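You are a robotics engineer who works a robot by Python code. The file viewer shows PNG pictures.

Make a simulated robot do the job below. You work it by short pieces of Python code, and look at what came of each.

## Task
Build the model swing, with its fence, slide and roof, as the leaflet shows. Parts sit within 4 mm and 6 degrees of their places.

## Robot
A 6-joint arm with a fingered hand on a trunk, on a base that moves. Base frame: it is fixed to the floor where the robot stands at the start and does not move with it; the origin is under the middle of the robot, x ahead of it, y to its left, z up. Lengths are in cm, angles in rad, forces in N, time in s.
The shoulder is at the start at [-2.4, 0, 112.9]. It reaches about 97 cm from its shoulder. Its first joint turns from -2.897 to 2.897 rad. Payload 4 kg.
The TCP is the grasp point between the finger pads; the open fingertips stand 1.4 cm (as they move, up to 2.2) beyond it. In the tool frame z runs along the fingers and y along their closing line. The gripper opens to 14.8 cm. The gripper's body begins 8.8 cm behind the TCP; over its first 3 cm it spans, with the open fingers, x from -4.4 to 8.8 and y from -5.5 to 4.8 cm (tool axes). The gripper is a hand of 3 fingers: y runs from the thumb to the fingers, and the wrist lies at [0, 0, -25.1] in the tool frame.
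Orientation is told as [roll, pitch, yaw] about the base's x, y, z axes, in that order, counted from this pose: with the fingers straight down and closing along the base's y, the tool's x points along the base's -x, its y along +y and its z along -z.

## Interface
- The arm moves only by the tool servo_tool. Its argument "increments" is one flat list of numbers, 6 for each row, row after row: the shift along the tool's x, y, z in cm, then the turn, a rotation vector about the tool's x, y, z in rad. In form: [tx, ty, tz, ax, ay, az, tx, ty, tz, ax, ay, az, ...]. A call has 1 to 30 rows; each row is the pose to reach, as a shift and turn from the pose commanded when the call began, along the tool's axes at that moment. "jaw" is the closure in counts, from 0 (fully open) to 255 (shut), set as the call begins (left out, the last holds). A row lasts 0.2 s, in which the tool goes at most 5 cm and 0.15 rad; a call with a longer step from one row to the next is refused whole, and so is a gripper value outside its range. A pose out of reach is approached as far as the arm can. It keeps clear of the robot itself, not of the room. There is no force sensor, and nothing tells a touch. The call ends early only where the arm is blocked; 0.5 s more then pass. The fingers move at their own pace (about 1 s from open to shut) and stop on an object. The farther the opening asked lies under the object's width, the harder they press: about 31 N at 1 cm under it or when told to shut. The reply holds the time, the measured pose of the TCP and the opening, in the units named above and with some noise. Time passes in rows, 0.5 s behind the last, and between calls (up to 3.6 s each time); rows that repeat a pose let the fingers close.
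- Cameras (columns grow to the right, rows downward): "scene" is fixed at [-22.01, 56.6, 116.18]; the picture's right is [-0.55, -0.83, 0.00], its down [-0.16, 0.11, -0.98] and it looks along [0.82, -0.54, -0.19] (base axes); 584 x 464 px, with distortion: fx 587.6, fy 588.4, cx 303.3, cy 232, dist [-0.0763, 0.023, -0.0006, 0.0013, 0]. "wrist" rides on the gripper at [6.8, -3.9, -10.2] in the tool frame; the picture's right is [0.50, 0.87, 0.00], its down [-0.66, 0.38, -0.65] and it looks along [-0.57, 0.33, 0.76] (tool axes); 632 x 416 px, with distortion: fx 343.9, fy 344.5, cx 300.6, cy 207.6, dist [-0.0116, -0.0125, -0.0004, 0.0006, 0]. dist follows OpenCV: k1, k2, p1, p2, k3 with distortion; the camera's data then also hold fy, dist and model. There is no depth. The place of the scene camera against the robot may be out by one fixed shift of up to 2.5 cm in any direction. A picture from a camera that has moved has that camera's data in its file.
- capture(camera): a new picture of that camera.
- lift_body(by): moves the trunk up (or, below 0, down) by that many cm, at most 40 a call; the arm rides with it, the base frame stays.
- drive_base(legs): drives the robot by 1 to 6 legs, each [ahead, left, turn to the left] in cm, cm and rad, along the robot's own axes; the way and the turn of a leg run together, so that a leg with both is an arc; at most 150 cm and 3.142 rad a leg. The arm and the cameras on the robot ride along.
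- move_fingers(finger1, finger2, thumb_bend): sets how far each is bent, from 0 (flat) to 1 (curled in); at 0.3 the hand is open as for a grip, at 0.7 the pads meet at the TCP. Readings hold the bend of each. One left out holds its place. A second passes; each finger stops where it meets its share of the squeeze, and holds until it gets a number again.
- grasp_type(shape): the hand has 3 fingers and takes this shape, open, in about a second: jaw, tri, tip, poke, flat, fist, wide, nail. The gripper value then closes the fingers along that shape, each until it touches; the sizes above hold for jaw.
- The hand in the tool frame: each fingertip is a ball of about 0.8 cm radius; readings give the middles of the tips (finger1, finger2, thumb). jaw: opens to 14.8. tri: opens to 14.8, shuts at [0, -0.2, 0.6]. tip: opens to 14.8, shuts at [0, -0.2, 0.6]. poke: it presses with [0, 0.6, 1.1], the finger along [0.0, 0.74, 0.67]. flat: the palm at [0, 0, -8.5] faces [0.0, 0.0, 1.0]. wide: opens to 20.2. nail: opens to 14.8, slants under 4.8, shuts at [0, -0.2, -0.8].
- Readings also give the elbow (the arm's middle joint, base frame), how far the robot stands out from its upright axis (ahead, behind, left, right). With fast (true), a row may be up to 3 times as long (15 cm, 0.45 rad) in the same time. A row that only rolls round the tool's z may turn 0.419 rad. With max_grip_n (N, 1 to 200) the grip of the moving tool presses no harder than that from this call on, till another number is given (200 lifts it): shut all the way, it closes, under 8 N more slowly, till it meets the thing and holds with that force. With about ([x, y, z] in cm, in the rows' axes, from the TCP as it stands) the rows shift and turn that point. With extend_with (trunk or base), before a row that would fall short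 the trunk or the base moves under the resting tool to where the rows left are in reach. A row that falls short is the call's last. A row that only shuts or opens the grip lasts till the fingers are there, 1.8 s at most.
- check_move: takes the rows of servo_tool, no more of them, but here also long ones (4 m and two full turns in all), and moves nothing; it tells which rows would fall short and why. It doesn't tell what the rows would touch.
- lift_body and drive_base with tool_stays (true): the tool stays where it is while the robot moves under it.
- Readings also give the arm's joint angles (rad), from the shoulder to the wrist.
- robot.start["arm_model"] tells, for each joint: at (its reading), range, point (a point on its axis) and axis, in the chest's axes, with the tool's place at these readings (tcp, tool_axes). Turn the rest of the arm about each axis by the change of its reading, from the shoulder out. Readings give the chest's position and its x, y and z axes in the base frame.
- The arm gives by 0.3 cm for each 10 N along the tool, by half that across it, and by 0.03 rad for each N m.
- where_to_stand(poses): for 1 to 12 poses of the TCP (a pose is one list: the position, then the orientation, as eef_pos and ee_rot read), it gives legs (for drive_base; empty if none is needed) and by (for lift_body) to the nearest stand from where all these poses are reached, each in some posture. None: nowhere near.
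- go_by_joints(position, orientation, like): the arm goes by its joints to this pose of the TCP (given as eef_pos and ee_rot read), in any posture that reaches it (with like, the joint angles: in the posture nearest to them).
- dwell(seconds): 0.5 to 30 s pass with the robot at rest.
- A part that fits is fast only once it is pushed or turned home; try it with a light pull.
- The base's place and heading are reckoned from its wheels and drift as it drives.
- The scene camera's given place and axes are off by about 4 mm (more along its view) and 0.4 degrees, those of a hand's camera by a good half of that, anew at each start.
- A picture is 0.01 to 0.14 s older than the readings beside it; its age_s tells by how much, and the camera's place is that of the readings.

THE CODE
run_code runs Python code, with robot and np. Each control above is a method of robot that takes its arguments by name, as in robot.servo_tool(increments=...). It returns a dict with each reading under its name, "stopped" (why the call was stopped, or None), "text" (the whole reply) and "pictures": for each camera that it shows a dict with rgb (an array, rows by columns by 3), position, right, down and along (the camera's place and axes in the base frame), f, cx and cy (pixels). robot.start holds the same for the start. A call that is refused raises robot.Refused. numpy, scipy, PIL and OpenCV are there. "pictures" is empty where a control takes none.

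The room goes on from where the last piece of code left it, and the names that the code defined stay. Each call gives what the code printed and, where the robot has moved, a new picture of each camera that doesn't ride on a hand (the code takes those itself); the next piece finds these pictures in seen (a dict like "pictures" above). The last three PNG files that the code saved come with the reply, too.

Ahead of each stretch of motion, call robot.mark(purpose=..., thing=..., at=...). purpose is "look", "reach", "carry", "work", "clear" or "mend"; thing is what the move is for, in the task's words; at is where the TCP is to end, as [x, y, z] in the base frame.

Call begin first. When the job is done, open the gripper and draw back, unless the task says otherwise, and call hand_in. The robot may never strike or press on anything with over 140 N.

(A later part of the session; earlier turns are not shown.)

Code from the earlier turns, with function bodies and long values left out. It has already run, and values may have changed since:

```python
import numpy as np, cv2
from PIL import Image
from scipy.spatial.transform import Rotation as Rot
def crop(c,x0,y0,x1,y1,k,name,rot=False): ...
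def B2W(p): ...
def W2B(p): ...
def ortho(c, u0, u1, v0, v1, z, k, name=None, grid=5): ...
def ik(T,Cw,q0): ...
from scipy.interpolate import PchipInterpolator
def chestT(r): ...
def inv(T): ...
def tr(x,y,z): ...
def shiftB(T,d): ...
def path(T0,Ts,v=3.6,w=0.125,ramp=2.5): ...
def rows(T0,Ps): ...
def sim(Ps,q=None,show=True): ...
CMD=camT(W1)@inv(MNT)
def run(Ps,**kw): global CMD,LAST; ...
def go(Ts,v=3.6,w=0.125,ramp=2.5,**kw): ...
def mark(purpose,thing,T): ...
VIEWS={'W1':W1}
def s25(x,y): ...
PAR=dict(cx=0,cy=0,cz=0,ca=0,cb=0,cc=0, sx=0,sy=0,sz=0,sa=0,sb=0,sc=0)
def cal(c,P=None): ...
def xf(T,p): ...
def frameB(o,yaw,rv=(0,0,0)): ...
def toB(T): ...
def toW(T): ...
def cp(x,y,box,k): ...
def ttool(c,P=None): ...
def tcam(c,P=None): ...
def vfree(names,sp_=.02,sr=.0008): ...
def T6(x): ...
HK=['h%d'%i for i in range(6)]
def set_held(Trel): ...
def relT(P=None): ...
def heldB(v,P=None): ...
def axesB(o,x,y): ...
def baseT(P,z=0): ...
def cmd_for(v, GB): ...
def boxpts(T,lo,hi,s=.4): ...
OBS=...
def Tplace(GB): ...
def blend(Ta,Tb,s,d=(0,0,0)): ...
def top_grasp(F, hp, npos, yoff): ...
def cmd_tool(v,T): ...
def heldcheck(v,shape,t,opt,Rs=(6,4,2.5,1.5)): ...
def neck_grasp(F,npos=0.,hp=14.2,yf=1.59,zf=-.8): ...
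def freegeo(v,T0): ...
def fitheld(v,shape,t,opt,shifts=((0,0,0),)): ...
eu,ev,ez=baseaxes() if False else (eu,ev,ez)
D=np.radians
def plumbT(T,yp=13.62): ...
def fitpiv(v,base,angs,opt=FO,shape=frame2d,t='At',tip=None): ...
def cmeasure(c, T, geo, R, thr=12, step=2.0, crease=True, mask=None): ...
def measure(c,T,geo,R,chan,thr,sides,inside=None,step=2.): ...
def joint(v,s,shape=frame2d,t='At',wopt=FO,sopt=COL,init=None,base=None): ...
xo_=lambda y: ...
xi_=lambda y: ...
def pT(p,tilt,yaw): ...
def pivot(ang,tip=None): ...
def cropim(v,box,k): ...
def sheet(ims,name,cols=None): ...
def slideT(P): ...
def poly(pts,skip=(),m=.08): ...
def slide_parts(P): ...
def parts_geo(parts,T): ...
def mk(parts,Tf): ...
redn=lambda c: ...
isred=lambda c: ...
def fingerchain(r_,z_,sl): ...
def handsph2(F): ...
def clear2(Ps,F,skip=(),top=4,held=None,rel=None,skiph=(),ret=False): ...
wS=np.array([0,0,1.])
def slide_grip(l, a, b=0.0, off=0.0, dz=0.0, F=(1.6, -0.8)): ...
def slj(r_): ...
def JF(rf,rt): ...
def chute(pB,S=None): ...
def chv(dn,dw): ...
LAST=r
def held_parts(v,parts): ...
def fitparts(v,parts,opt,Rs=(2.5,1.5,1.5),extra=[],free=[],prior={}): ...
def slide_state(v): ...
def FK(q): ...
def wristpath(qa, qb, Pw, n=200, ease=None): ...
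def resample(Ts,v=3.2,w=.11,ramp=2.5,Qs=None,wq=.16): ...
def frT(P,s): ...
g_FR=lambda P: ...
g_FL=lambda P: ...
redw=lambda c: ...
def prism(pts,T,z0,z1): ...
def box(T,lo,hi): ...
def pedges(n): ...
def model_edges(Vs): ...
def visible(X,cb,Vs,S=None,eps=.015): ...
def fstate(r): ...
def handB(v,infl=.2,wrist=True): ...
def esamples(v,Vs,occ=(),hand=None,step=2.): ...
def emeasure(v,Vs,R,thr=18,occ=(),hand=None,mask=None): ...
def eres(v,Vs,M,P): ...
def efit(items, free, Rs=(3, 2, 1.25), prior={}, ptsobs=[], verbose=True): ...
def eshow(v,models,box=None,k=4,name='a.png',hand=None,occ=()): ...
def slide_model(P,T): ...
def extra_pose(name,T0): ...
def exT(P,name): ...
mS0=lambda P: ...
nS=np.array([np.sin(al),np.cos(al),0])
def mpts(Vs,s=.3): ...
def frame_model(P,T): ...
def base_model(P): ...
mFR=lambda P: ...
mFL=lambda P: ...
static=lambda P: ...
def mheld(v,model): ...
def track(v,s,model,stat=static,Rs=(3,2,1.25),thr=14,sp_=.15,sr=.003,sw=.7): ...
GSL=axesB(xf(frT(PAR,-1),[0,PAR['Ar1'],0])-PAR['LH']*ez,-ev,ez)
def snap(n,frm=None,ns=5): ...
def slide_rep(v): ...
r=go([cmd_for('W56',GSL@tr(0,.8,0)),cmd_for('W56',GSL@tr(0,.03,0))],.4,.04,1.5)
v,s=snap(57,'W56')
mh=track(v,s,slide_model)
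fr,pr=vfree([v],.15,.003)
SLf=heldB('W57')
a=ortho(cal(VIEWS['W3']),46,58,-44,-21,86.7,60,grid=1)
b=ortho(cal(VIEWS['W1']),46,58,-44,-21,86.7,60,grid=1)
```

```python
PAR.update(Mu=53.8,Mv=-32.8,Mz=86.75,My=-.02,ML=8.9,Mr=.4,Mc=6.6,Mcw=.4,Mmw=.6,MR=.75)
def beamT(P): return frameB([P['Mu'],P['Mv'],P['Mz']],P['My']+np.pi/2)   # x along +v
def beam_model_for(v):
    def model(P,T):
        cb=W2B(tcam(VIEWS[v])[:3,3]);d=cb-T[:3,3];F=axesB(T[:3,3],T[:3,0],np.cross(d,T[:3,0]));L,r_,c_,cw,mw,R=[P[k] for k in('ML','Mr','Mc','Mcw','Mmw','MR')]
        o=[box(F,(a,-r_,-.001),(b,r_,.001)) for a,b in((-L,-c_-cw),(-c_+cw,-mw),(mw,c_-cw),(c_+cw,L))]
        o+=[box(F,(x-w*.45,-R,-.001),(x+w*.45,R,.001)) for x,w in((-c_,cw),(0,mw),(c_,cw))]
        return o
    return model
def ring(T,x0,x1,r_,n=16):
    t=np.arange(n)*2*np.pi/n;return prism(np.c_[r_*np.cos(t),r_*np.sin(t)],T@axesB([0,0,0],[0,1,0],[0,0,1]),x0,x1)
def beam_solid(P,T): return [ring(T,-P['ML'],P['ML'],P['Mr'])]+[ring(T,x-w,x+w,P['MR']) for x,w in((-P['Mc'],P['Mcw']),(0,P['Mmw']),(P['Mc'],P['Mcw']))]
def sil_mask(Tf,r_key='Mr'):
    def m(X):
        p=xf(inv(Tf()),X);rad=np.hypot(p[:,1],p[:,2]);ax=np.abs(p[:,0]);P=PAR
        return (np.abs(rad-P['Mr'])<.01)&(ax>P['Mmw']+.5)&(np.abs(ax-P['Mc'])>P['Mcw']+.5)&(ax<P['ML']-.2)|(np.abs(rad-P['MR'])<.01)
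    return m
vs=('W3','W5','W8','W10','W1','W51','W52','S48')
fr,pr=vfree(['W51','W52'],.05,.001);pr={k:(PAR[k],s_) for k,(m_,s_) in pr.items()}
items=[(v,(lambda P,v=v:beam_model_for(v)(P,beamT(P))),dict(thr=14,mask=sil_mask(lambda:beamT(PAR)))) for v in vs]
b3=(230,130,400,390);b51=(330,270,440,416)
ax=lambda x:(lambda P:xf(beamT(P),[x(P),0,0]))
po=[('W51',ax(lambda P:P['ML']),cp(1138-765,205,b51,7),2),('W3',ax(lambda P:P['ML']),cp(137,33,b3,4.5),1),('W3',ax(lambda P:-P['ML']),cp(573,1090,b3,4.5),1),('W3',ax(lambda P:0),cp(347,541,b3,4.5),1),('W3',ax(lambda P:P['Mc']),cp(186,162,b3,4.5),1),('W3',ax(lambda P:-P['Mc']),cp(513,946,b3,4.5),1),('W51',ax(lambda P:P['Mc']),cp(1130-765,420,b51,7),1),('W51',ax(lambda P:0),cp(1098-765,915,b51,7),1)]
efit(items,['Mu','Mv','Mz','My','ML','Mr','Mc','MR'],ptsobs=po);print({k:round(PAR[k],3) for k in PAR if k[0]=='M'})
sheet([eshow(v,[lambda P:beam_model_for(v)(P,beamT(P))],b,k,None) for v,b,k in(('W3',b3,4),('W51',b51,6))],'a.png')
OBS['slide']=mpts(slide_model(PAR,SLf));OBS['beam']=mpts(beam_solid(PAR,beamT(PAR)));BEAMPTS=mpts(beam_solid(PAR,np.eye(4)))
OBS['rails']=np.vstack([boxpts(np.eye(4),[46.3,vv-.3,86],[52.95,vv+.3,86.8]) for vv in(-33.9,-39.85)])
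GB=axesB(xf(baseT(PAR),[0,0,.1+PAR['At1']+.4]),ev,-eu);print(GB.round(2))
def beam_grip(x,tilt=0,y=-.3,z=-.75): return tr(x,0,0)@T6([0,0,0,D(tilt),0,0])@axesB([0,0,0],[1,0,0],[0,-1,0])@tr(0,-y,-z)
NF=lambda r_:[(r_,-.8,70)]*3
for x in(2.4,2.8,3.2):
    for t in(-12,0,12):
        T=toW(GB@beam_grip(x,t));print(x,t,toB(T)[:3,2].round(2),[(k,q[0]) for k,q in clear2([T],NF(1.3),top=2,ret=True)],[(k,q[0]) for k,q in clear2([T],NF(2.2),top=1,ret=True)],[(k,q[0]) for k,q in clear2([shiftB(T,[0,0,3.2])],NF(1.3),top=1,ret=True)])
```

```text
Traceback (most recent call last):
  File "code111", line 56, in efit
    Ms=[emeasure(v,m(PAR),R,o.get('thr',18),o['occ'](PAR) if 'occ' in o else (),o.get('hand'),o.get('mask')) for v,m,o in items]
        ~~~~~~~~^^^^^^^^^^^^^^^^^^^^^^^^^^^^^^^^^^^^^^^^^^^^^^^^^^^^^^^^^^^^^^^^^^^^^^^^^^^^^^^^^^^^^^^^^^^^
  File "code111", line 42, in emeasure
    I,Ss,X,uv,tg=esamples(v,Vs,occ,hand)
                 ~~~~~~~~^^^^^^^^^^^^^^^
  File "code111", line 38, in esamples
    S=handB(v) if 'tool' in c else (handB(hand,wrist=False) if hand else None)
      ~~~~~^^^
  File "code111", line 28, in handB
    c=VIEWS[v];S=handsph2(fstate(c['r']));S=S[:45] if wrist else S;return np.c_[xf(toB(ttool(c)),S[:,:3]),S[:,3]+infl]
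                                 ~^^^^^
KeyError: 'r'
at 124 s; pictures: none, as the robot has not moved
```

```python
VIEWS['W1']['r']=VIEWS['W2']['r']
efit(items,['Mu','Mv','Mz','My','ML','Mr','Mc','MR'],ptsobs=po);print({k:round(PAR[k],3) for k in PAR if k[0]=='M'})
sheet([eshow(v,[lambda P:beam_model_for(v)(P,beamT(P))],b,k,None) for v,b,k in(('W3',b3,4),('W51',b51,6))],'a.png')
OBS['slide']=mpts(slide_model(PAR,SLf));OBS['beam']=mpts(beam_solid(PAR,beamT(PAR)));BEAMPTS=mpts(beam_solid(PAR,np.eye(4)))
OBS['rails']=np.vstack([boxpts(np.eye(4),[46.3,vv-.3,86],[52.95,vv+.3,86.8]) for vv in(-33.9,-39.85)])
GB=axesB(xf(baseT(PAR),[0,0,.1+PAR['At1']+.4]),ev,-eu);print(GB.round(2))
def beam_grip(x,tilt=0,y=-.3,z=-.75): return tr(x,0,0)@T6([0,0,0,D(tilt),0,0])@axesB([0,0,0],[1,0,0],[0,-1,0])@tr(0,-y,-z)
NF=lambda r_:[(r_,-.8,70)]*3
for x in(2.4,2.8,3.2):
    for t in(-12,0,12):
        T=toW(GB@beam_grip(x,t));print(x,t,toB(T)[:3,2].round(2),[(k,q[0]) for k,q in clear2([T],NF(1.3),top=2,ret=True)],[(k,q[0]) for k,q in clear2([T],NF(2.2),top=1,ret=True)],[(k,q[0]) for k,q in clear2([shiftB(T,[0,0,3.2])],NF(1.3),top=1,ret=True)])
```

```text
[('W3', 311, 0.3), ('W5', 228, 0.26), ('W8', 164, 0.2), ('W10', 114, 0.75), ('W1', 218, 0.11), ('W51', 210, 0.41), ('W52', 215, 0.63), ('S48', 143, 0.22)]
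{'Mu': 53.81, 'Mv': -32.962, 'Mz': 86.84, 'My': -0.022, 'ML': 8.795, 'Mr': 0.366, 'Mc': 6.521, 'Mcw': 0.4, 'Mmw': 0.6, 'MR': 0.36}
[[  0.02  -1.     0.    65.76]
 [  1.     0.02  -0.    12.66]
 [  0.     0.     1.   100.47]
 [  0.     0.     0.     1.  ]]
2.4 -12 [ 0.21 -0.   -0.98] [('hand-frameL', 0.2), ('hand-frameR', 3.79)] [('hand-frameL', 0.25)] [('hand-frameL', 1.73)]
2.4 0 [ 0.  0. -1.] [('hand-frameL', 0.54), ('hand-shelf', 3.22)] [('hand-frameL', 0.6)] [('hand-shelf', 0.04)]
2.4 12 [-0.21  0.   -0.98] [('hand-frameL', 0.82), ('hand-shelf', 3.84)] [('hand-frameL', 0.73)] [('hand-shelf', 0.67)]
2.8 -12 [ 0.21 -0.   -0.98] [('hand-frameL', -0.01), ('hand-frameR', 4.15)] [('hand-frameL', 0.16)] [('hand-frameL', 1.53)]
2.8 0 [ 0.  0. -1.] [('hand-frameL', 0.37), ('hand-shelf', 3.23)] [('hand-frameL', 0.46)] [('hand-shelf', 0.06)]
2.8 12 [-0.21  0.   -0.98] [('hand-frameL', 0.59), ('hand-shelf', 3.85)] [('hand-frameL', 0.55)] [('hand-shelf', 0.68)]
3.2 -12 [ 0.21 -0.   -0.98] [('hand-frameL', -0.14), ('hand-frameR', 4.52)] [('hand-frameL', 0.07)] [('hand-frameL', 1.33)]
3.2 0 [ 0.  0. -1.] [('hand-frameL', 0.2), ('hand-shelf', 3.22)] [('hand-frameL', 0.26)] [('hand-shelf', 0.04)]
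3.2 12 [-0.21  0.   -0.98] [('hand-frameL', 0.34), ('hand-shelf', 3.84)] [('hand-frameL', 0.35)] [('hand-shelf', 0.68)]
at 124 s; pictures: a.png
```

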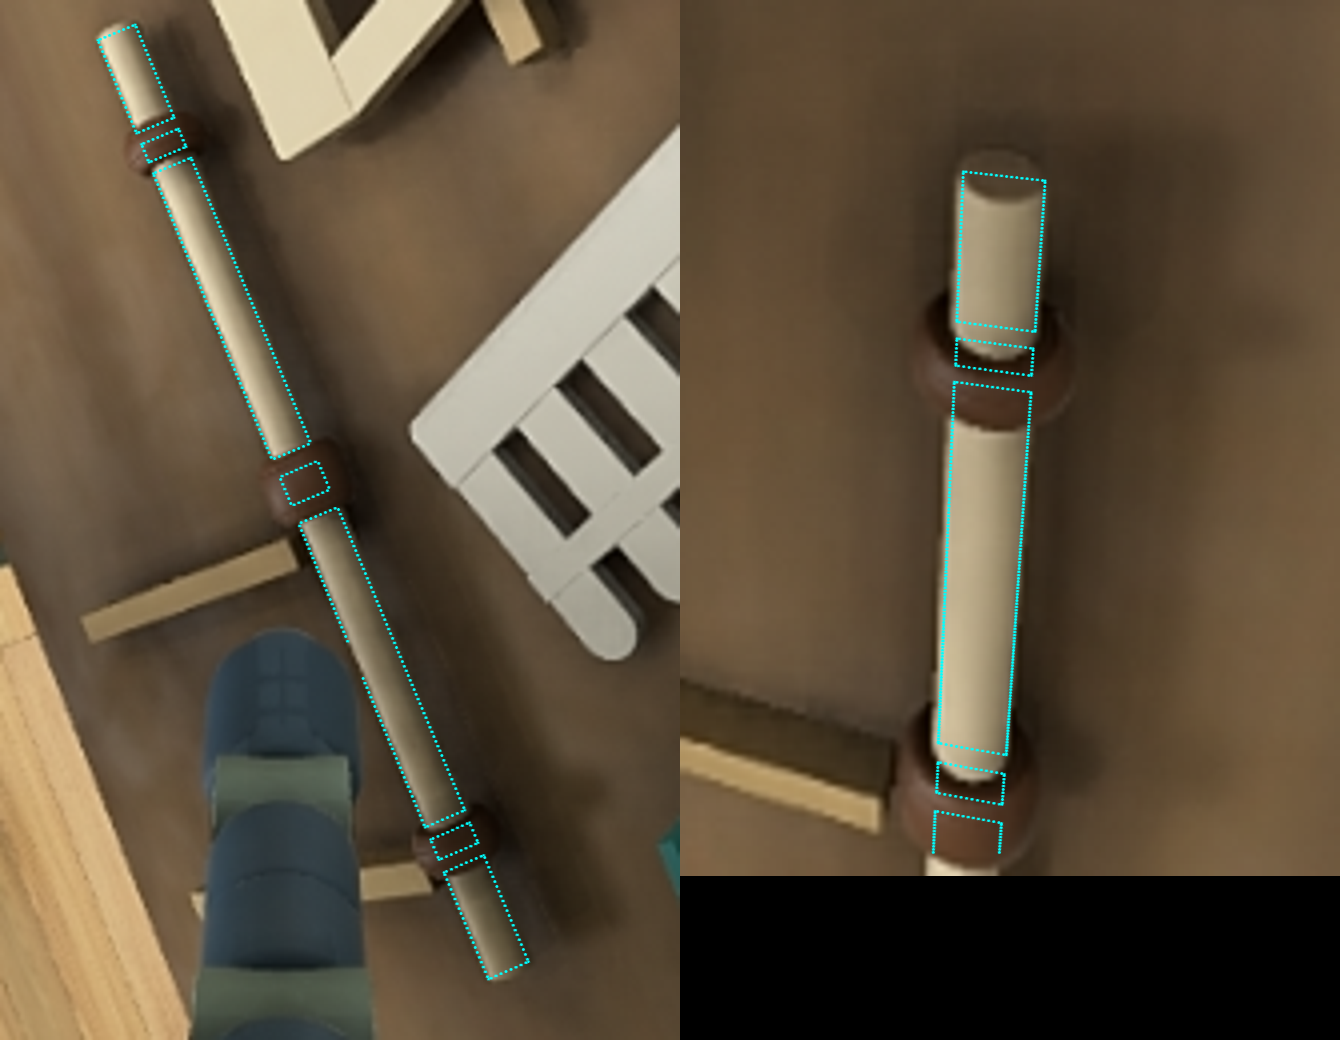

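```python
PAR.update(MR=.78,Mr=.39,Mz=86.8);OBS['beam']=mpts(beam_solid(PAR,beamT(PAR)));BEAMPTS=mpts(beam_solid(PAR,np.eye(4)))
TBp=toW(beamT(PAR)@beam_grip(2.75,0,y=-.45,z=-.75));TBh=shiftB(TBp,[0,0,2.2])
Cw=chestT(LAST);q0=np.array(LAST['joint angles'])
nB=GSL[:3,:3]@nS;wB=GSL[:3,:3]@wS
Tr1=shiftB(CMD,.15*nB+.3*wB);Tr2=shiftB(CMD,.35*nB+2.8*wB)
FOPEN=JF(3.55,1.65)
P0=path(CMD,[Tr1,Tr2],1.2,.1,1.5);clear2(P0,FOPEN,top=4)
qa,e=ik(Tr2,Cw,q0);qb,e2=ik(TBh,Cw,[.3,.7,0,1.6,0,.9,-.3]);print(qa.round(2),qb.round(2),e,e2)
p2=W2B(Tr2[:3,3]);print(p2)
Pw=[[0,*Tr2[:3,3]],[.1,*B2W(p2+[-2.2,-.8,1.6])],[.3,*B2W([57,-6,97])],[.7,*B2W([54.5,-21,94.5])],[.9,*B2W([54.3,-28.5,90.5])],[1,*TBh[:3,3]]]
ease=PchipInterpolator([0,.08,.2,.85,1],[0,.02,.12,.93,1])
Ts,Qs=wristpath(qa,qb,Pw,ease=ease)
pre=[blend(CMD,Tr1,x) for x in np.linspace(0,1,5)[:-1]]+[blend(Tr1,Tr2,x) for x in np.linspace(0,1,15)[:-1]]
k=62
PA,_=resample(pre+Ts[:k+1],1.7,.11,2.,np.vstack([np.tile(Qs[0],(len(pre),1)),Qs[:k+1]]));PB,idx=resample(Ts[k:],3.2,.12,2.,Qs[k:],.17);print(len(PA),len(PB),Qs[k].round(2),toB(Ts[k])[:3,3])
clear2(PA,FOPEN,top=4);print('open');clear2([Ts[k]]+PB[:4],JF(8.2,8.2),top=3);clear2(PB[:9],JF(6,6),top=2);clear2(PB,NF(3.2),top=3)
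print(np.array([Qs[k+int(round(i))] for i in idx])[:,5].round(2))
print(robot.check_move(increments=rows(CMD,(PA+PB)[:30]))['text'])
```

```text
hand-slide (0.35, 0, [-0.0, -1.6, 0.6])
   hand-plate (0.79, 0, [-0.0, -5.2, -4.2])
   hand-roof (0.94, 3, [-1.7, -2.9, -10.0])
   hand-sockR (1.12, 0, [-0.0, -4.4, -3.2])
[-0.41  0.81  0.    2.3   0.26 -1.47  0.63] [ 0.28  0.55  0.    1.88  0.06  0.59 -0.32] 3.18087345345031e-14 9.494151883404895e-15
[61.93  0.63 92.55]
10 13 [-0.29  0.39  0.    2.53  0.21 -0.96  0.4 ] [56.85 -6.36 97.  ]
   hand-slide (0.35, 0, [-0.0, -1.6, 0.6])
   hand-plate (0.8, 0, [-0.0, -5.2, -4.2])
   hand-roof (1.12, 2, [-1.7, -2.9, -10.0])
   hand-sockR (1.14, 0, [-0.0, -4.4, -3.2])
open
   hand-yellow (1.55, 2, [-0.0, -8.2, 0.6])
   hand-roof (2.11, 0, [-0.0, -8.0, -0.7])
   hand-board (3.54, 0, [-0.0, -8.2, 0.6])
   hand-yellow (3.18, 2, [-0.0, -6.0, 0.6])
   hand-roof (3.98, 0, [-0.0, -6.3, -1.4])
   hand-beam (1.42, 12, [-2.8, 1.6, -0.8])
   hand-board (2.25, 12, [-0.0, -3.2, -0.8])
   hand-rails (2.87, 12, [-2.8, 1.6, -0.8])
[-0.92 -0.81 -0.65 -0.49 -0.32 -0.17 -0.01  0.14  0.29  0.4   0.5   0.57  0.59]
every row is in reach
fingertips at the last pose, as now bent (base frame): [[62.0, 0.1, 87.6], [63.1, -2.1, 87.7], [61.2, -1.7, 87.7]]
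at 124 s; pictures: scene
```

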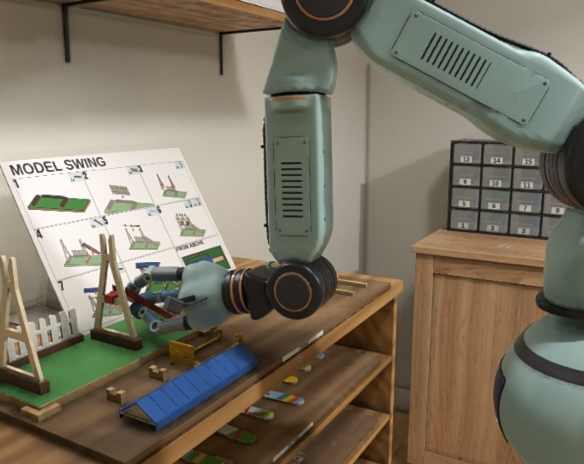

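```python
mark('clear','slide',PA[-1])
r=robot.move_fingers(finger1=.545,finger2=.545,thumb_bend=.655);LAST=r;print(r['fingertips'],r['bend'])
v,s=snap(58,'W57');fr,pr=vfree([v],.15,.003)
kx=extra_pose('sl',SLf);mSL=lambda P:slide_model(P,exT(P,'sl'))
efit([(v,static,dict(thr=14,occ=mSL)),(v,mSL,dict(thr=14,occ=static)),(s,mFR,dict(thr=14,occ=lambda P:mSL(P)+base_model(P),hand=v))],['FRa']+fr+kx,Rs=(4,2.5,1.5),prior=pr)
def pose_rep(G,T): Dm=inv(G)@T;print('offset',Dm[:3,3].round(2),'rot',np.degrees(Rot.from_matrix(Dm[:3,:3]).as_rotvec()).round(1))
pose_rep(GSL,exT(PAR,'sl'));print(np.degrees(PAR['FRa']),chute(xf(toB(ttool(VIEWS[v])),r['fingertips']),exT(PAR,'sl')).round(2))
eshow(v,[mSL,static],(100,0,520,340),3.3,'a.png');
```

```text
[[2.0, 1.08, 0.73], [-1.92, 1.11, 0.59], [0.0, -1.73, 0.62]] [0.62, 0.62, 0.65]
W58 tool-cmd [ 0.03 -0.12 -0.09] [-0.0024, 0.0043, -0.0062] sd [0. 0. 0.]
[('W58', 1574, 0.23), ('W58', 1160, 0.22), ('S58', 298, 0.21)]
offset [-0.2   0.01 -0.01] rot [-0.1  0.  -0.4]
-1.3071308185053092 [[ 1.53  1.27  0.05]
 [ 5.45  1.36  0.13]
 [ 3.56 -1.41  0.84]]
at 125 s; pictures: scene, a.png
```

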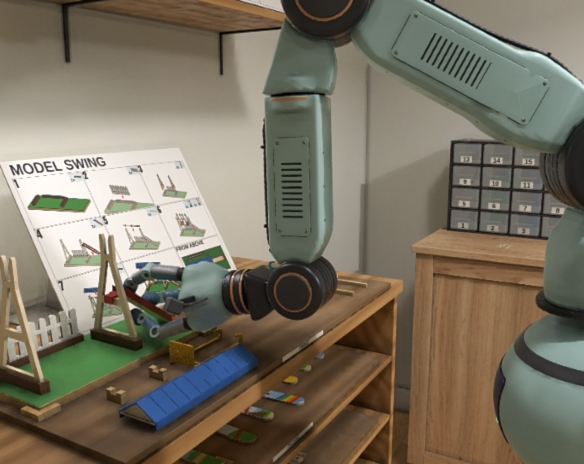

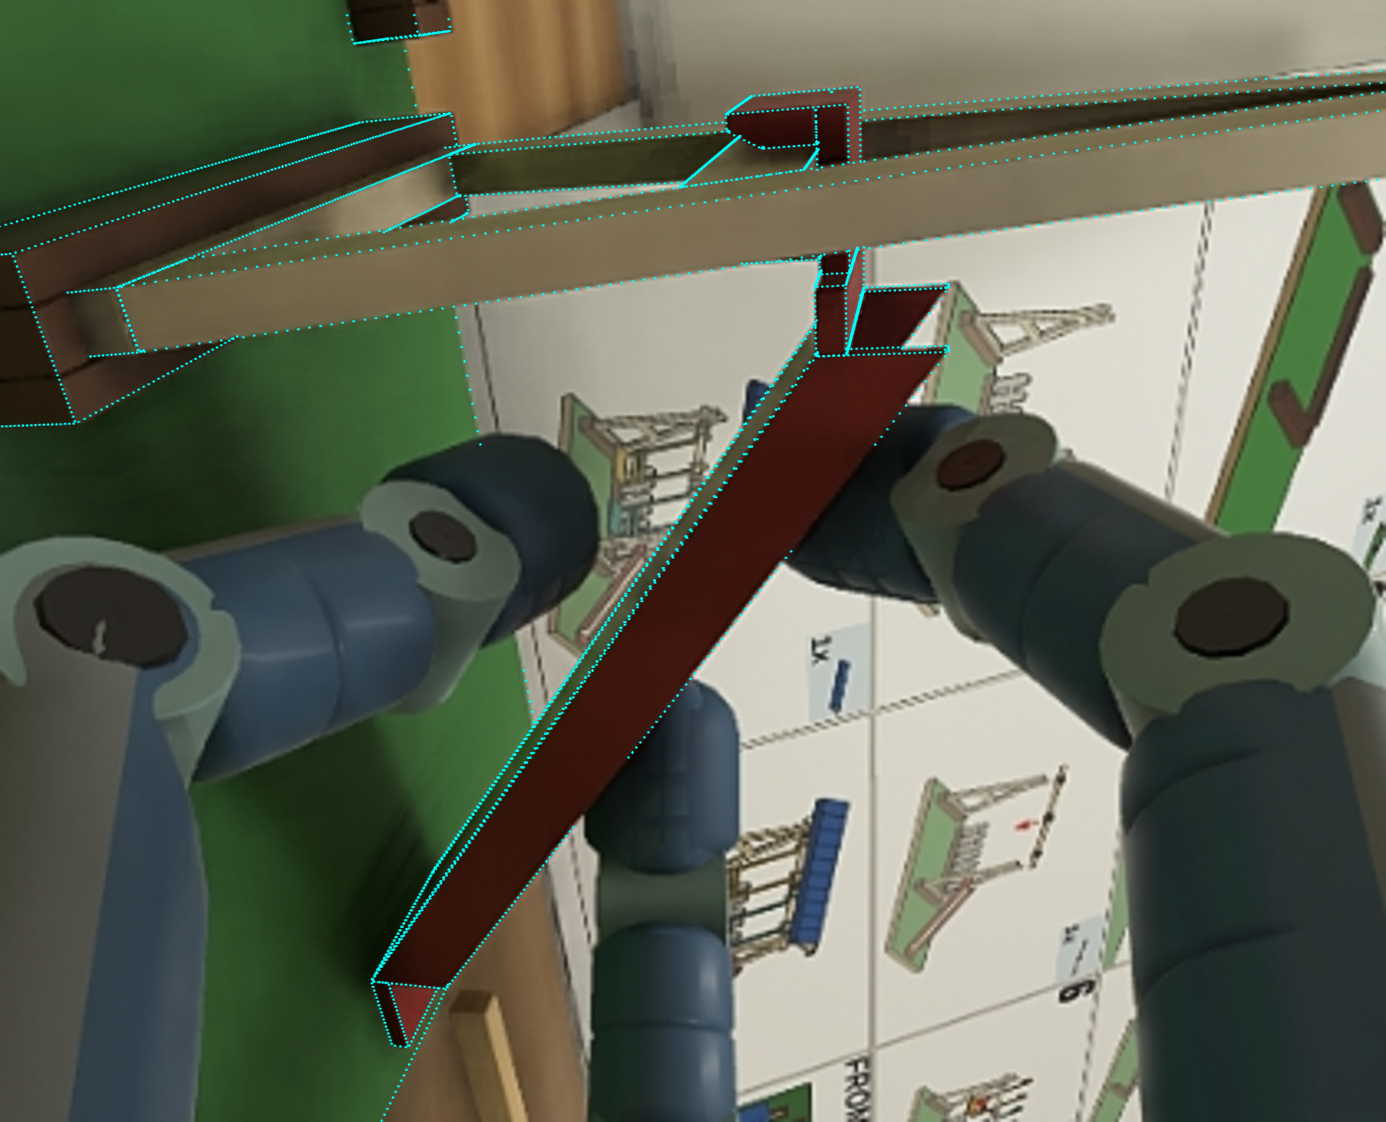

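```python
OBS['slide']=mpts(mSL(PAR));OBS['frameR']=mpts(mFR(PAR))
Tr1=shiftB(CMD,.42*nB+.1*wB);Tr2b=shiftB(CMD,.42*nB+2.8*wB)
first=[blend(CMD,Tr1,x) for x in(.15,.45,.75,1.)]
pre=[blend(Tr1,Tr2,x) for x in np.linspace(0,1,15)[:-1]]
PA,_=resample(pre+Ts[:k+1],1.7,.11,2.,np.vstack([np.tile(Qs[0],(len(pre),1)),Qs[:k+1]]))
clear2(first+PA,JF(3.2,1.7),top=3)
r=run(first+PA);print(r['fingertips'])
if not r['stopped']:
    mark('reach','beam',TBp)
    r=robot.grasp_type(shape='nail');LAST=r
    r=run(PB,jaw=212,max_grip_n=12);print(r['fingertips'])
    v,s=snap(59);crop(VIEWS[v],0,0,632,416,2.5,'a.png')
```

```text
hand-slide (0.09, 4, [-0.0, -1.7, 0.6])
   hand-plate (0.7, 0, [-0.0, -5.3, -4.2])
   hand-sockR (0.9, 0, [-0.0, -4.4, -3.2])
t 128.7 stop None posB [56.62 -6.36 96.92] err [-0.22  0.01 -0.08] rot [-0.001, 0.004, -0.003] w 3.33 bend [0.54, 0.54, 0.65] q [-0.284, 0.393, 0.0, 2.541, 0.209, -0.974, 0.4]
[[3.21, 1.94, 0.68], [-3.22, 1.85, 0.6], [0.0, -1.73, 0.62]]
t 132.7 stop None posB [ 54.13 -30.3   88.39] err [-0.19 -0.08  0.14] rot [-0.002, -0.004, -0.002] w 2.39 bend [0.69, 0.69, 0.57] q [0.284, 0.539, 0.0, 1.887, 0.058, 0.588, -0.318]
[[1.82, 1.03, -0.82], [-1.82, 1.04, -0.85], [-0.05, -2.01, -0.81]]
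W59 tool-cmd [-0.02 -0.21 -0.05] [-0.0022, -0.0078, -0.0016] sd [0. 0. 0.]
at 133 s; pictures: scene, a.png
```

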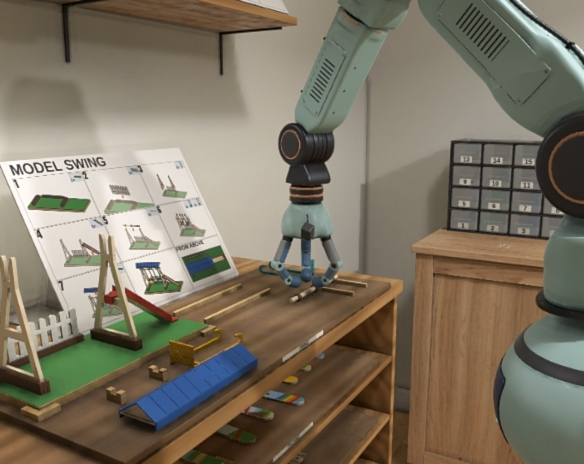

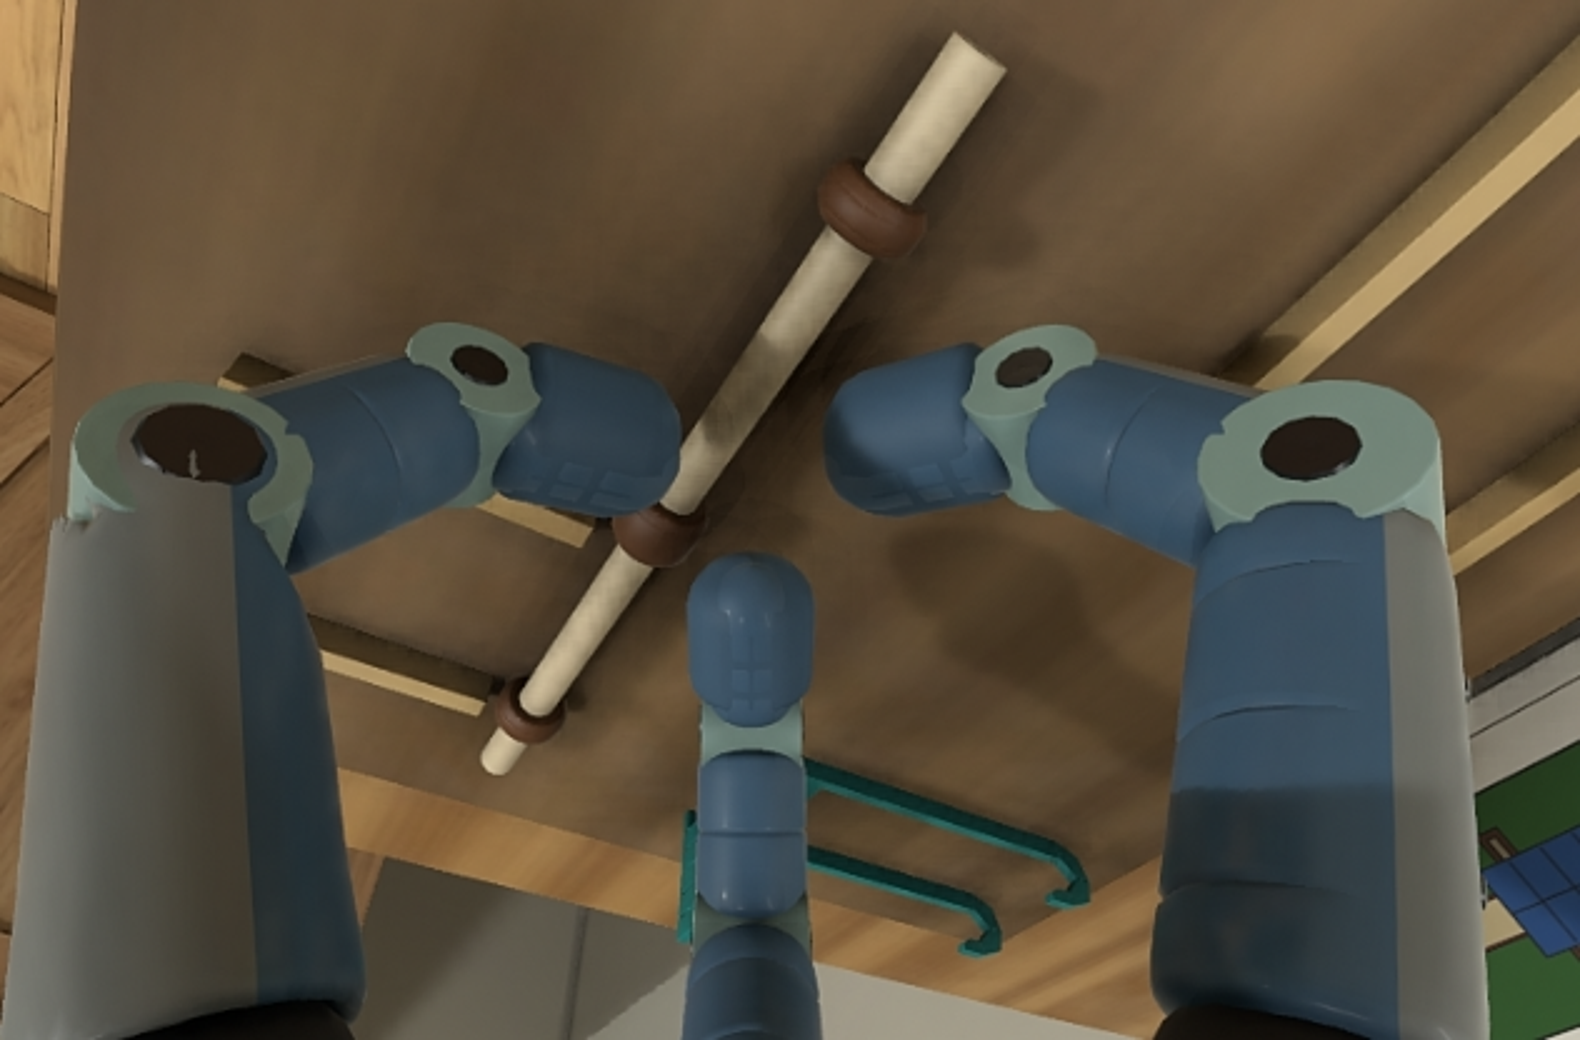

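```python
def beam_model_for(v):
    def model(P,T):
        cb=W2B(tcam(VIEWS[v])[:3,3]);d=cb-T[:3,3];F=axesB(T[:3,3],T[:3,0],np.cross(d,T[:3,0]));L,r_,c_,cw,mw=[P[k] for k in('ML','Mr','Mc','Mcw','Mmw')]
        o=[box(F,(a+.05,-r_,-.001),(b-.05,r_,.001)) for a,b in((-L,-c_-cw),(-c_+cw,-mw),(mw,c_-cw),(c_+cw,L))]
        return o+[ring(T,x-.001,x+.001,r_,20) for x in(-L,-c_-cw,-c_+cw,-mw,mw,c_-cw,c_+cw,L)]
    return model
def beam_occ(P,T): return [ring(T,-P['ML']+.01,P['ML']-.01,P['Mr']-.01)]+[ring(T,x-w+.01,x+w-.01,P['MR']-.08) for x,w in((-P['Mc'],P['Mcw']),(0,P['Mmw']),(P['Mc'],P['Mcw']))]
def beam_item(v,Tf,stat=None,**kw): return (v,lambda P:beam_model_for(v)(P,Tf(P)),dict(thr=20,occ=lambda P:beam_occ(P,Tf(P))+(stat(P) if stat else []),**kw))
vs=('W3','W5','W8','W1','W51','W52','W59','S48')
fr,pr=vfree(['W59'],.1,.002);fr2,pr2=vfree(['W51','W52','W3','W5','W8'],.06,.001);pr.update({k:(PAR[k],s_) for k,(m_,s_) in pr2.items()})
po=[('W59',ax(lambda P:P['ML']),s25(981,51),.5),('W59',ax(lambda P:P['Mc']),s25(872,210),.3),('W59',ax(lambda P:0),s25(661,527),.3),('W59',ax(lambda P:-P['Mc']),s25(531,711),.3)]
efit([beam_item(v,beamT) for v in vs],['Mu','Mv','Mz','My','ML','Mr','Mc','Mcw','Mmw']+fr+fr2,Rs=(4,2.5,1.5),ptsobs=po,prior=pr);print({k:round(PAR[k],3) for k in PAR if k[0]=='M'},np.round([PAR[k] for k in fr],3))
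v='W59';c=VIEWS[v];print(xf(inv(beamT(PAR)),xf(toB(ttool(c)),c['r']['fingertips'])).round(2))
eshow(v,[lambda P:beam_model_for(v)(P,beamT(P))],(170,0,430,330),4.5,'a.png',occ=beam_occ(PAR,beamT(PAR)));
```

```text
[('W3', 538, 0.22), ('W5', 277, 0.09), ('W8', 230, 0.06), ('W1', 438, 0.11), ('W51', 344, 0.11), ('W52', 337, 0.09), ('W59', 827, 0.07), ('S48', 318, 0.42)]
{'Mu': 53.823, 'Mv': -32.895, 'Mz': 86.815, 'My': -0.022, 'ML': 8.751, 'Mr': 0.389, 'Mc': 6.494, 'Mcw': 0.377, 'Mmw': 0.613, 'MR': 0.78} [ 0.09  0.14  0.1  -0.   -0.01  0.  ]
[[ 4.54 -1.4   2.19]
 [ 0.9  -1.42  2.26]
 [ 2.66  1.64  2.19]]
at 133 s; pictures: a.png
```

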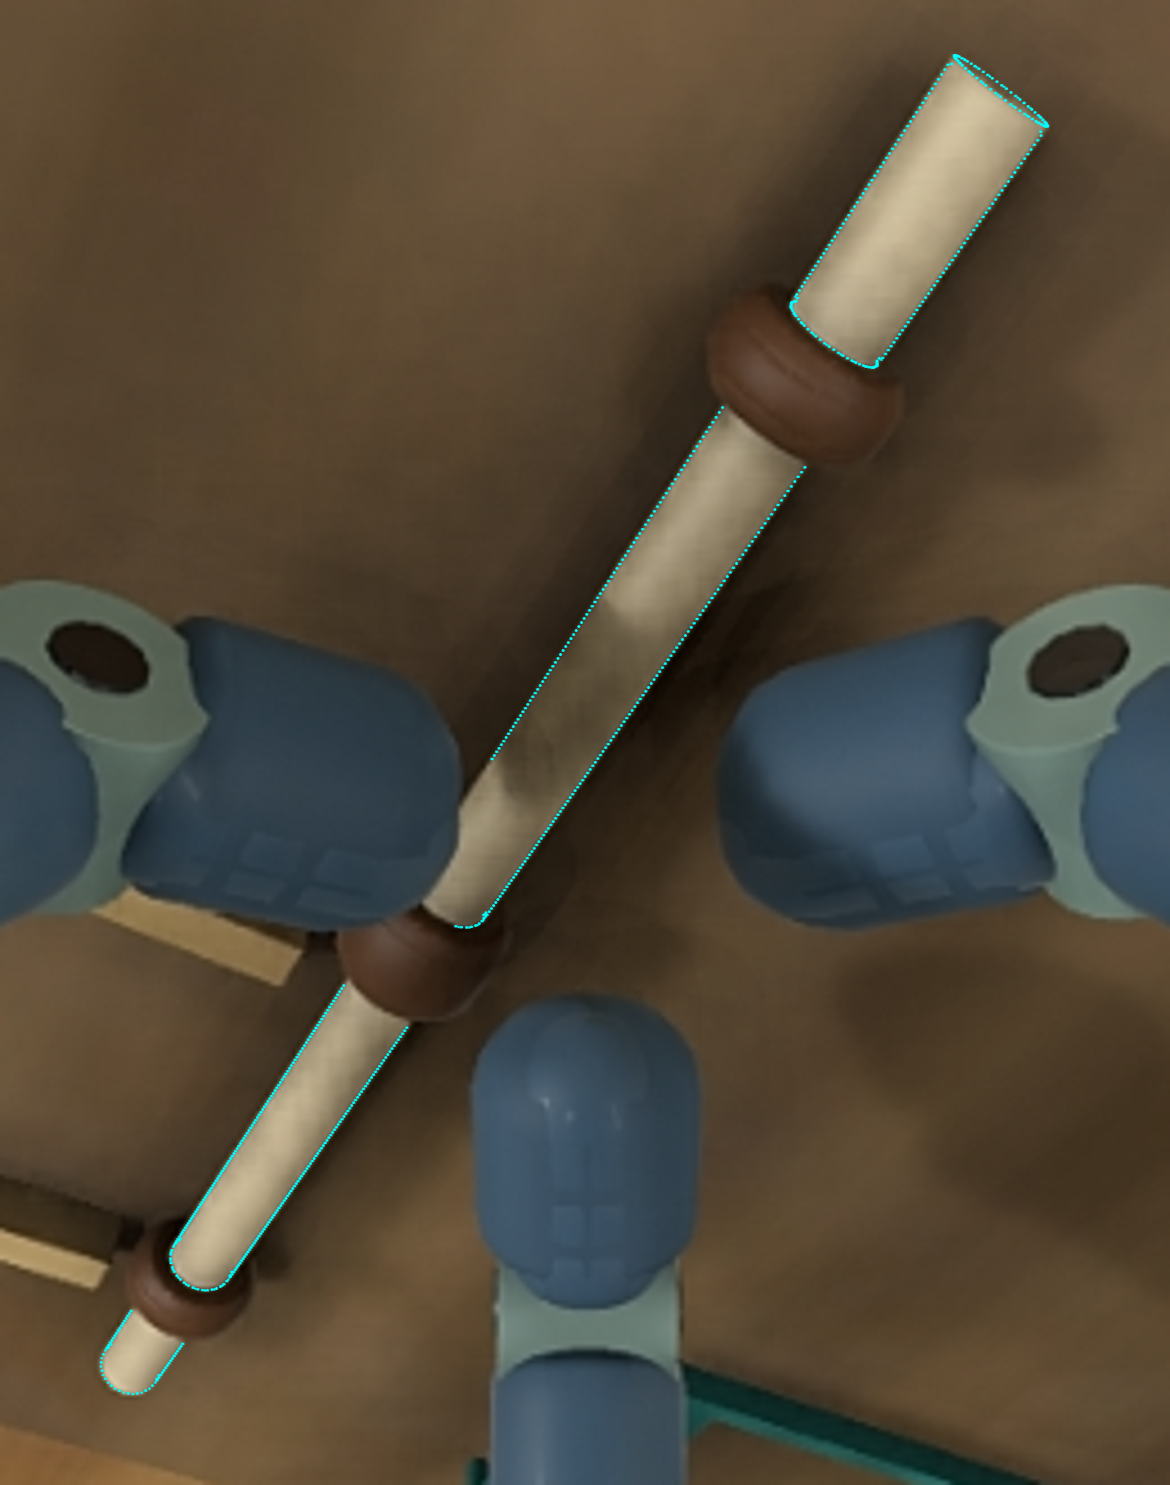

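```python
Bm=beamT(PAR);tpB=xf(inv(Bm),xf(toB(ttool(c)),c['r']['fingertips']))
T=shiftB(CMD,Bm[:3,:3]@np.array([2.9-tpB[:,0].mean(),-.03,.03-tpB[:,2].mean()]))
r=go(T,.8,.05,1.5)
r=run([CMD.copy()],jaw=255,max_grip_n=6);print(r['fingertips'])
v,s=snap(60,'W59');c=VIEWS[v]
set_held(inv(toB(ttool(c)))@Bm)
def fitbeam(v,Rs=(5,3,1.5),stat=None):
    efit([beam_item(v,lambda P:heldB(v,P),stat)],HK,Rs=Rs,prior={'h3':(0,.001)});set_held(relT());print('tips in beam',xf(inv(relT()),VIEWS[v]['r']['fingertips']).round(2).tolist(),'axis in tool',relT()[:3,0].round(3),relT()[:3,3].round(2))
def showbeam(v,box=(170,0,430,330),k=4.5,name='a.png',extra=[],of=None,hand=None):
    w=of or v;return eshow(v,[lambda P:beam_model_for(v)(P,heldB(w,P))]+extra,box,k,name,occ=beam_occ(PAR,heldB(w)),hand=hand)
fitbeam(v);showbeam(v);
```

```text
t 134.0 stop None posB [ 54.14 -30.01  86.23] err [-0.22  0.01  0.16] rot [-0.002, -0.004, -0.002] w 2.43 bend [0.69, 0.69, 0.57] q [0.278, 0.583, 0.0, 1.888, 0.059, 0.543, -0.314]
t 135.1 stop None posB [ 54.15 -30.03  86.27] err [-0.2 -0.   0.2] rot [-0.002, -0.004, -0.002] w 0.98 bend [0.72, 0.74, 0.59] q [0.279, 0.583, 0.0, 1.888, 0.061, 0.543, -0.314]
[[1.17, 0.7, -0.79], [-0.66, 0.45, -0.64], [0.03, -1.6, -0.75]]
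W60 tool-cmd [ 0.13 -0.07 -0.06] [-0.002, -0.0031, -0.0037] sd [0. 0. 0.]
[('W60', 778, 0.11)]
tips in beam [[4.09, -1.26, 0.07], [2.25, -1.02, -0.06], [2.93, 1.03, 0.03]] axis in tool [ 1.    0.01 -0.01] [-2.91 -0.59 -0.69]
at 135 s; pictures: scene, a.png
```

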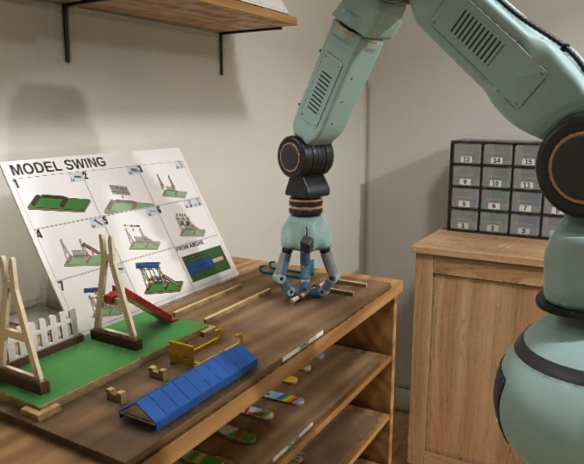

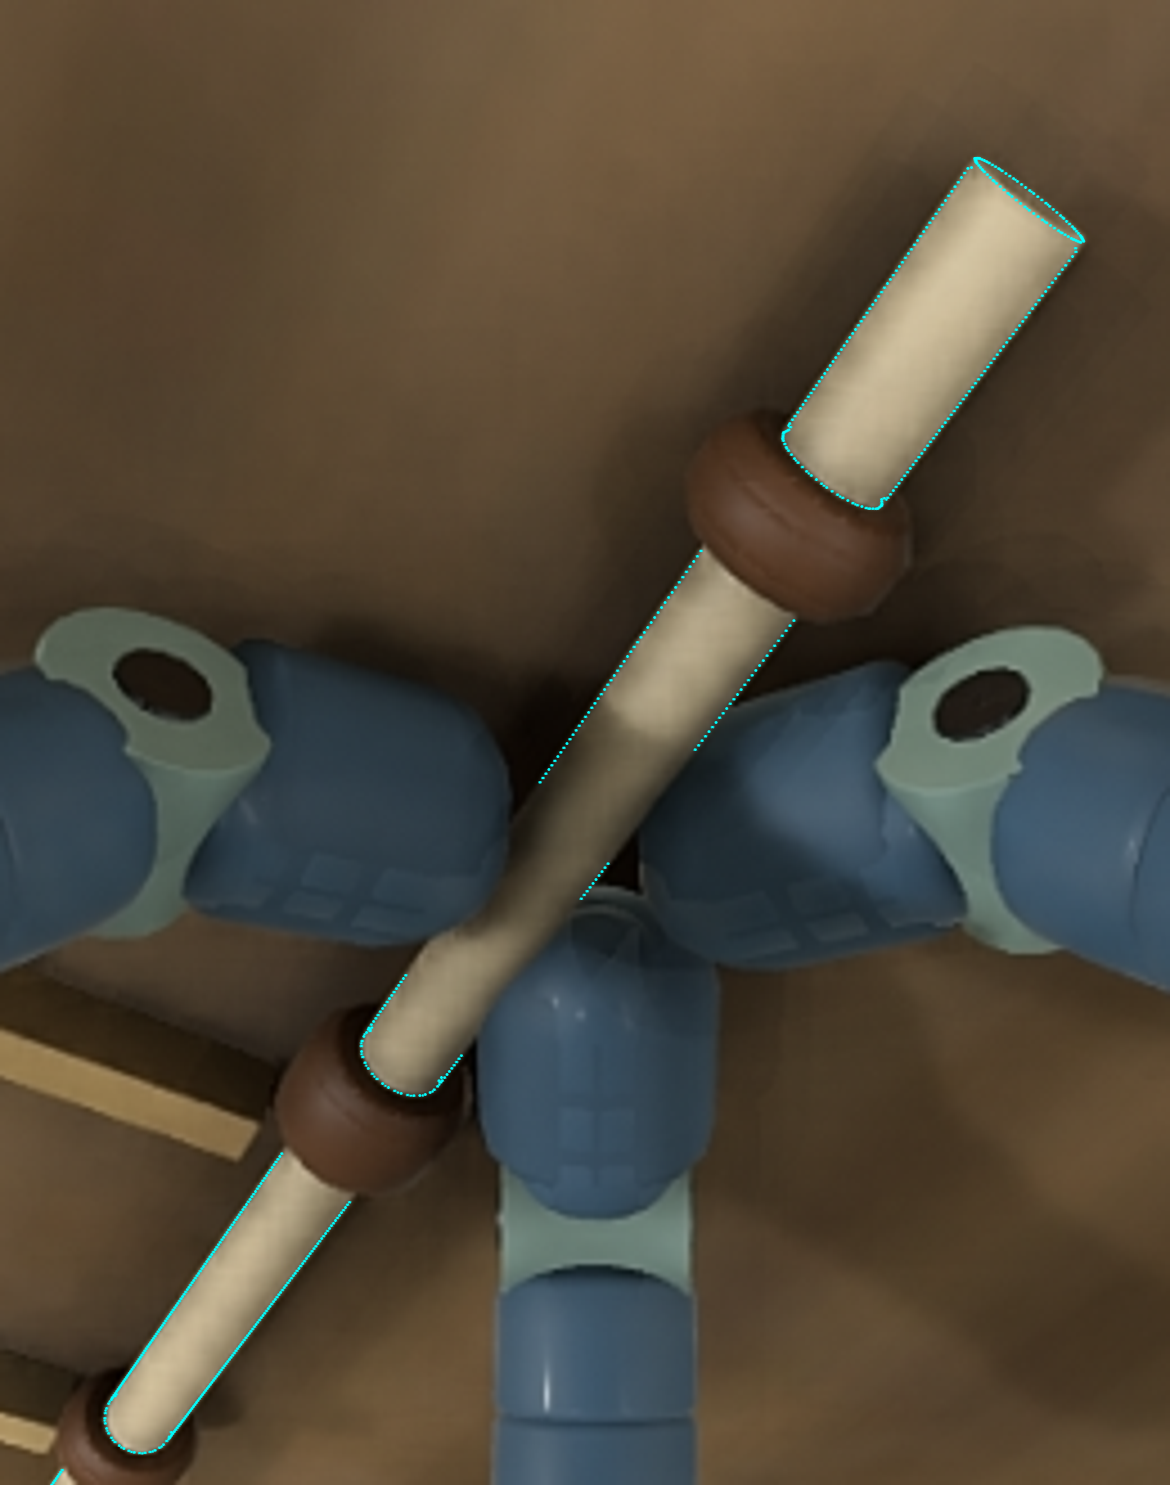

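```python
mark('carry','beam',Tplace(GB))
r=run([shiftB(CMD,[0,0,z]) for z in(.1,.2,.3,.45,.8,1.4,2.1,2.6,2.8)]);print(r['fingertips'])
v,s=snap(61,'W59');fitbeam(v,(8,5,3,1.5));showbeam(v);print(heldB(v).round(2))
```

```text
t 137.3 stop None posB [ 54.2  -30.02  88.82] err [-0.15  0.   -0.05] rot [-0.002, -0.004, -0.002] w 0.72 bend [0.74, 0.75, 0.6] q [0.281, 0.527, 0.0, 1.89, 0.056, 0.597, -0.311]
[[0.78, 0.49, -0.89], [-0.55, 0.44, -0.85], [-0.03, -1.48, -0.79]]
W61 tool-cmd [ 0.04 -0.18 -0.03] [-0.0042, -0.0032, -0.0027] sd [0. 0. 0.]
[('W61', 777, 0.11)]
tips in beam [[3.7, -1.02, 0.11], [2.37, -1.0, 0.1], [2.84, 0.93, 0.03]] axis in tool [ 1.    0.02 -0.03] [-2.89 -0.62 -0.69]
[[  0.04  -1.    -0.    53.64]
 [  1.     0.04  -0.02 -32.81]
 [  0.02  -0.     1.    89.5 ]
 [  0.     0.     0.     1.  ]]
at 137 s; pictures: scene, a.png
```

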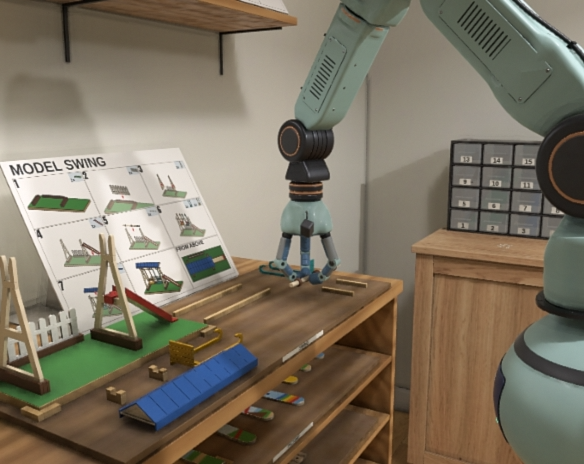

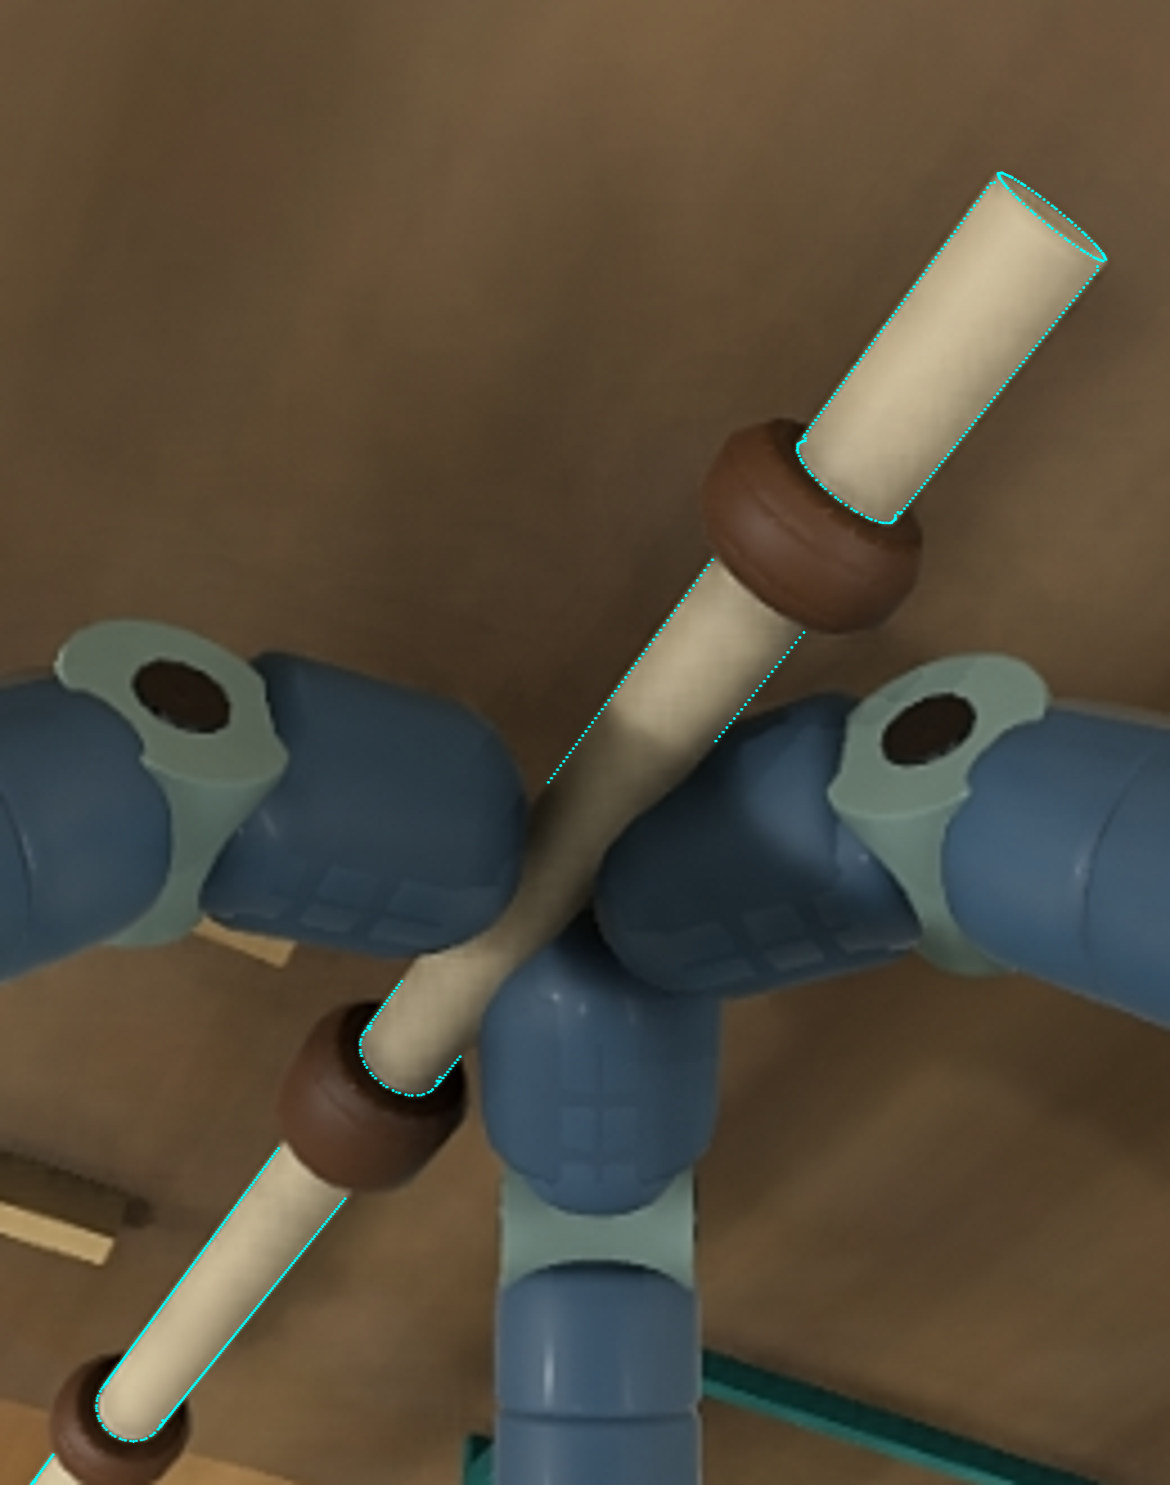

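```python
OBS.pop('beam',None)
def beamAt(p,roll=0): return Tplace(axesB(p,ev,-eu)@T6([0,0,0,D(roll),0,0]))
gp=GB[:3,3]
WP=[beamAt([54.2,-30,93.5],-1),beamAt([56.5,-14,100.5],-4),beamAt([60,4,103.8],-6),beamAt(gp+[-3,-.6,3.5],-5),beamAt(gp+[0,0,3.15],-3)]
Ps=path(CMD,WP,3.0,.1,3);sim(Ps);clear2(Ps,fstate(LAST),held=BEAMPTS,top=5)
r=run(Ps);print(r['fingertips'])
v,s=snap(62);crop(VIEWS[v],0,0,632,416,2.5,'b.png')
```

```text
n 21 maxerr 0.00 maxstep [0.06 0.08 0.15 0.03 0.08 0.07] end [-0.54  0.79  0.93 -0.12  1.28  0.56] min|q6| 0.61 margin 0.66
   part-frameR (0.08, 19)
   part-frameL (0.33, 19)
   hand-shelf (0.36, 20, [0.0, 0.0, -25.1])
   hand-frameL (1.27, 19, [3.0, 1.7, -1.8])
   hand-frameR (2.02, 15, [-2.8, 1.6, -1.8])
t 141.9 stop None posB [ 66.08  15.51 102.76] err [-0.33 -0.02 -0.13] rot [0.001, 0.004, 0.001] w 0.76 bend [0.74, 0.75, 0.6] q [-0.543, 0.777, 0.0, 0.955, -0.12, 1.267, 0.565]
[[0.78, 0.49, -0.89], [-0.55, 0.44, -0.85], [-0.03, -1.48, -0.79]]
W62 tool-cmd [ 0.03 -0.26  0.17] [0.002, 0.0026, 0.0013] sd [0. 0. 0.]
at 142 s; pictures: scene, b.png
```

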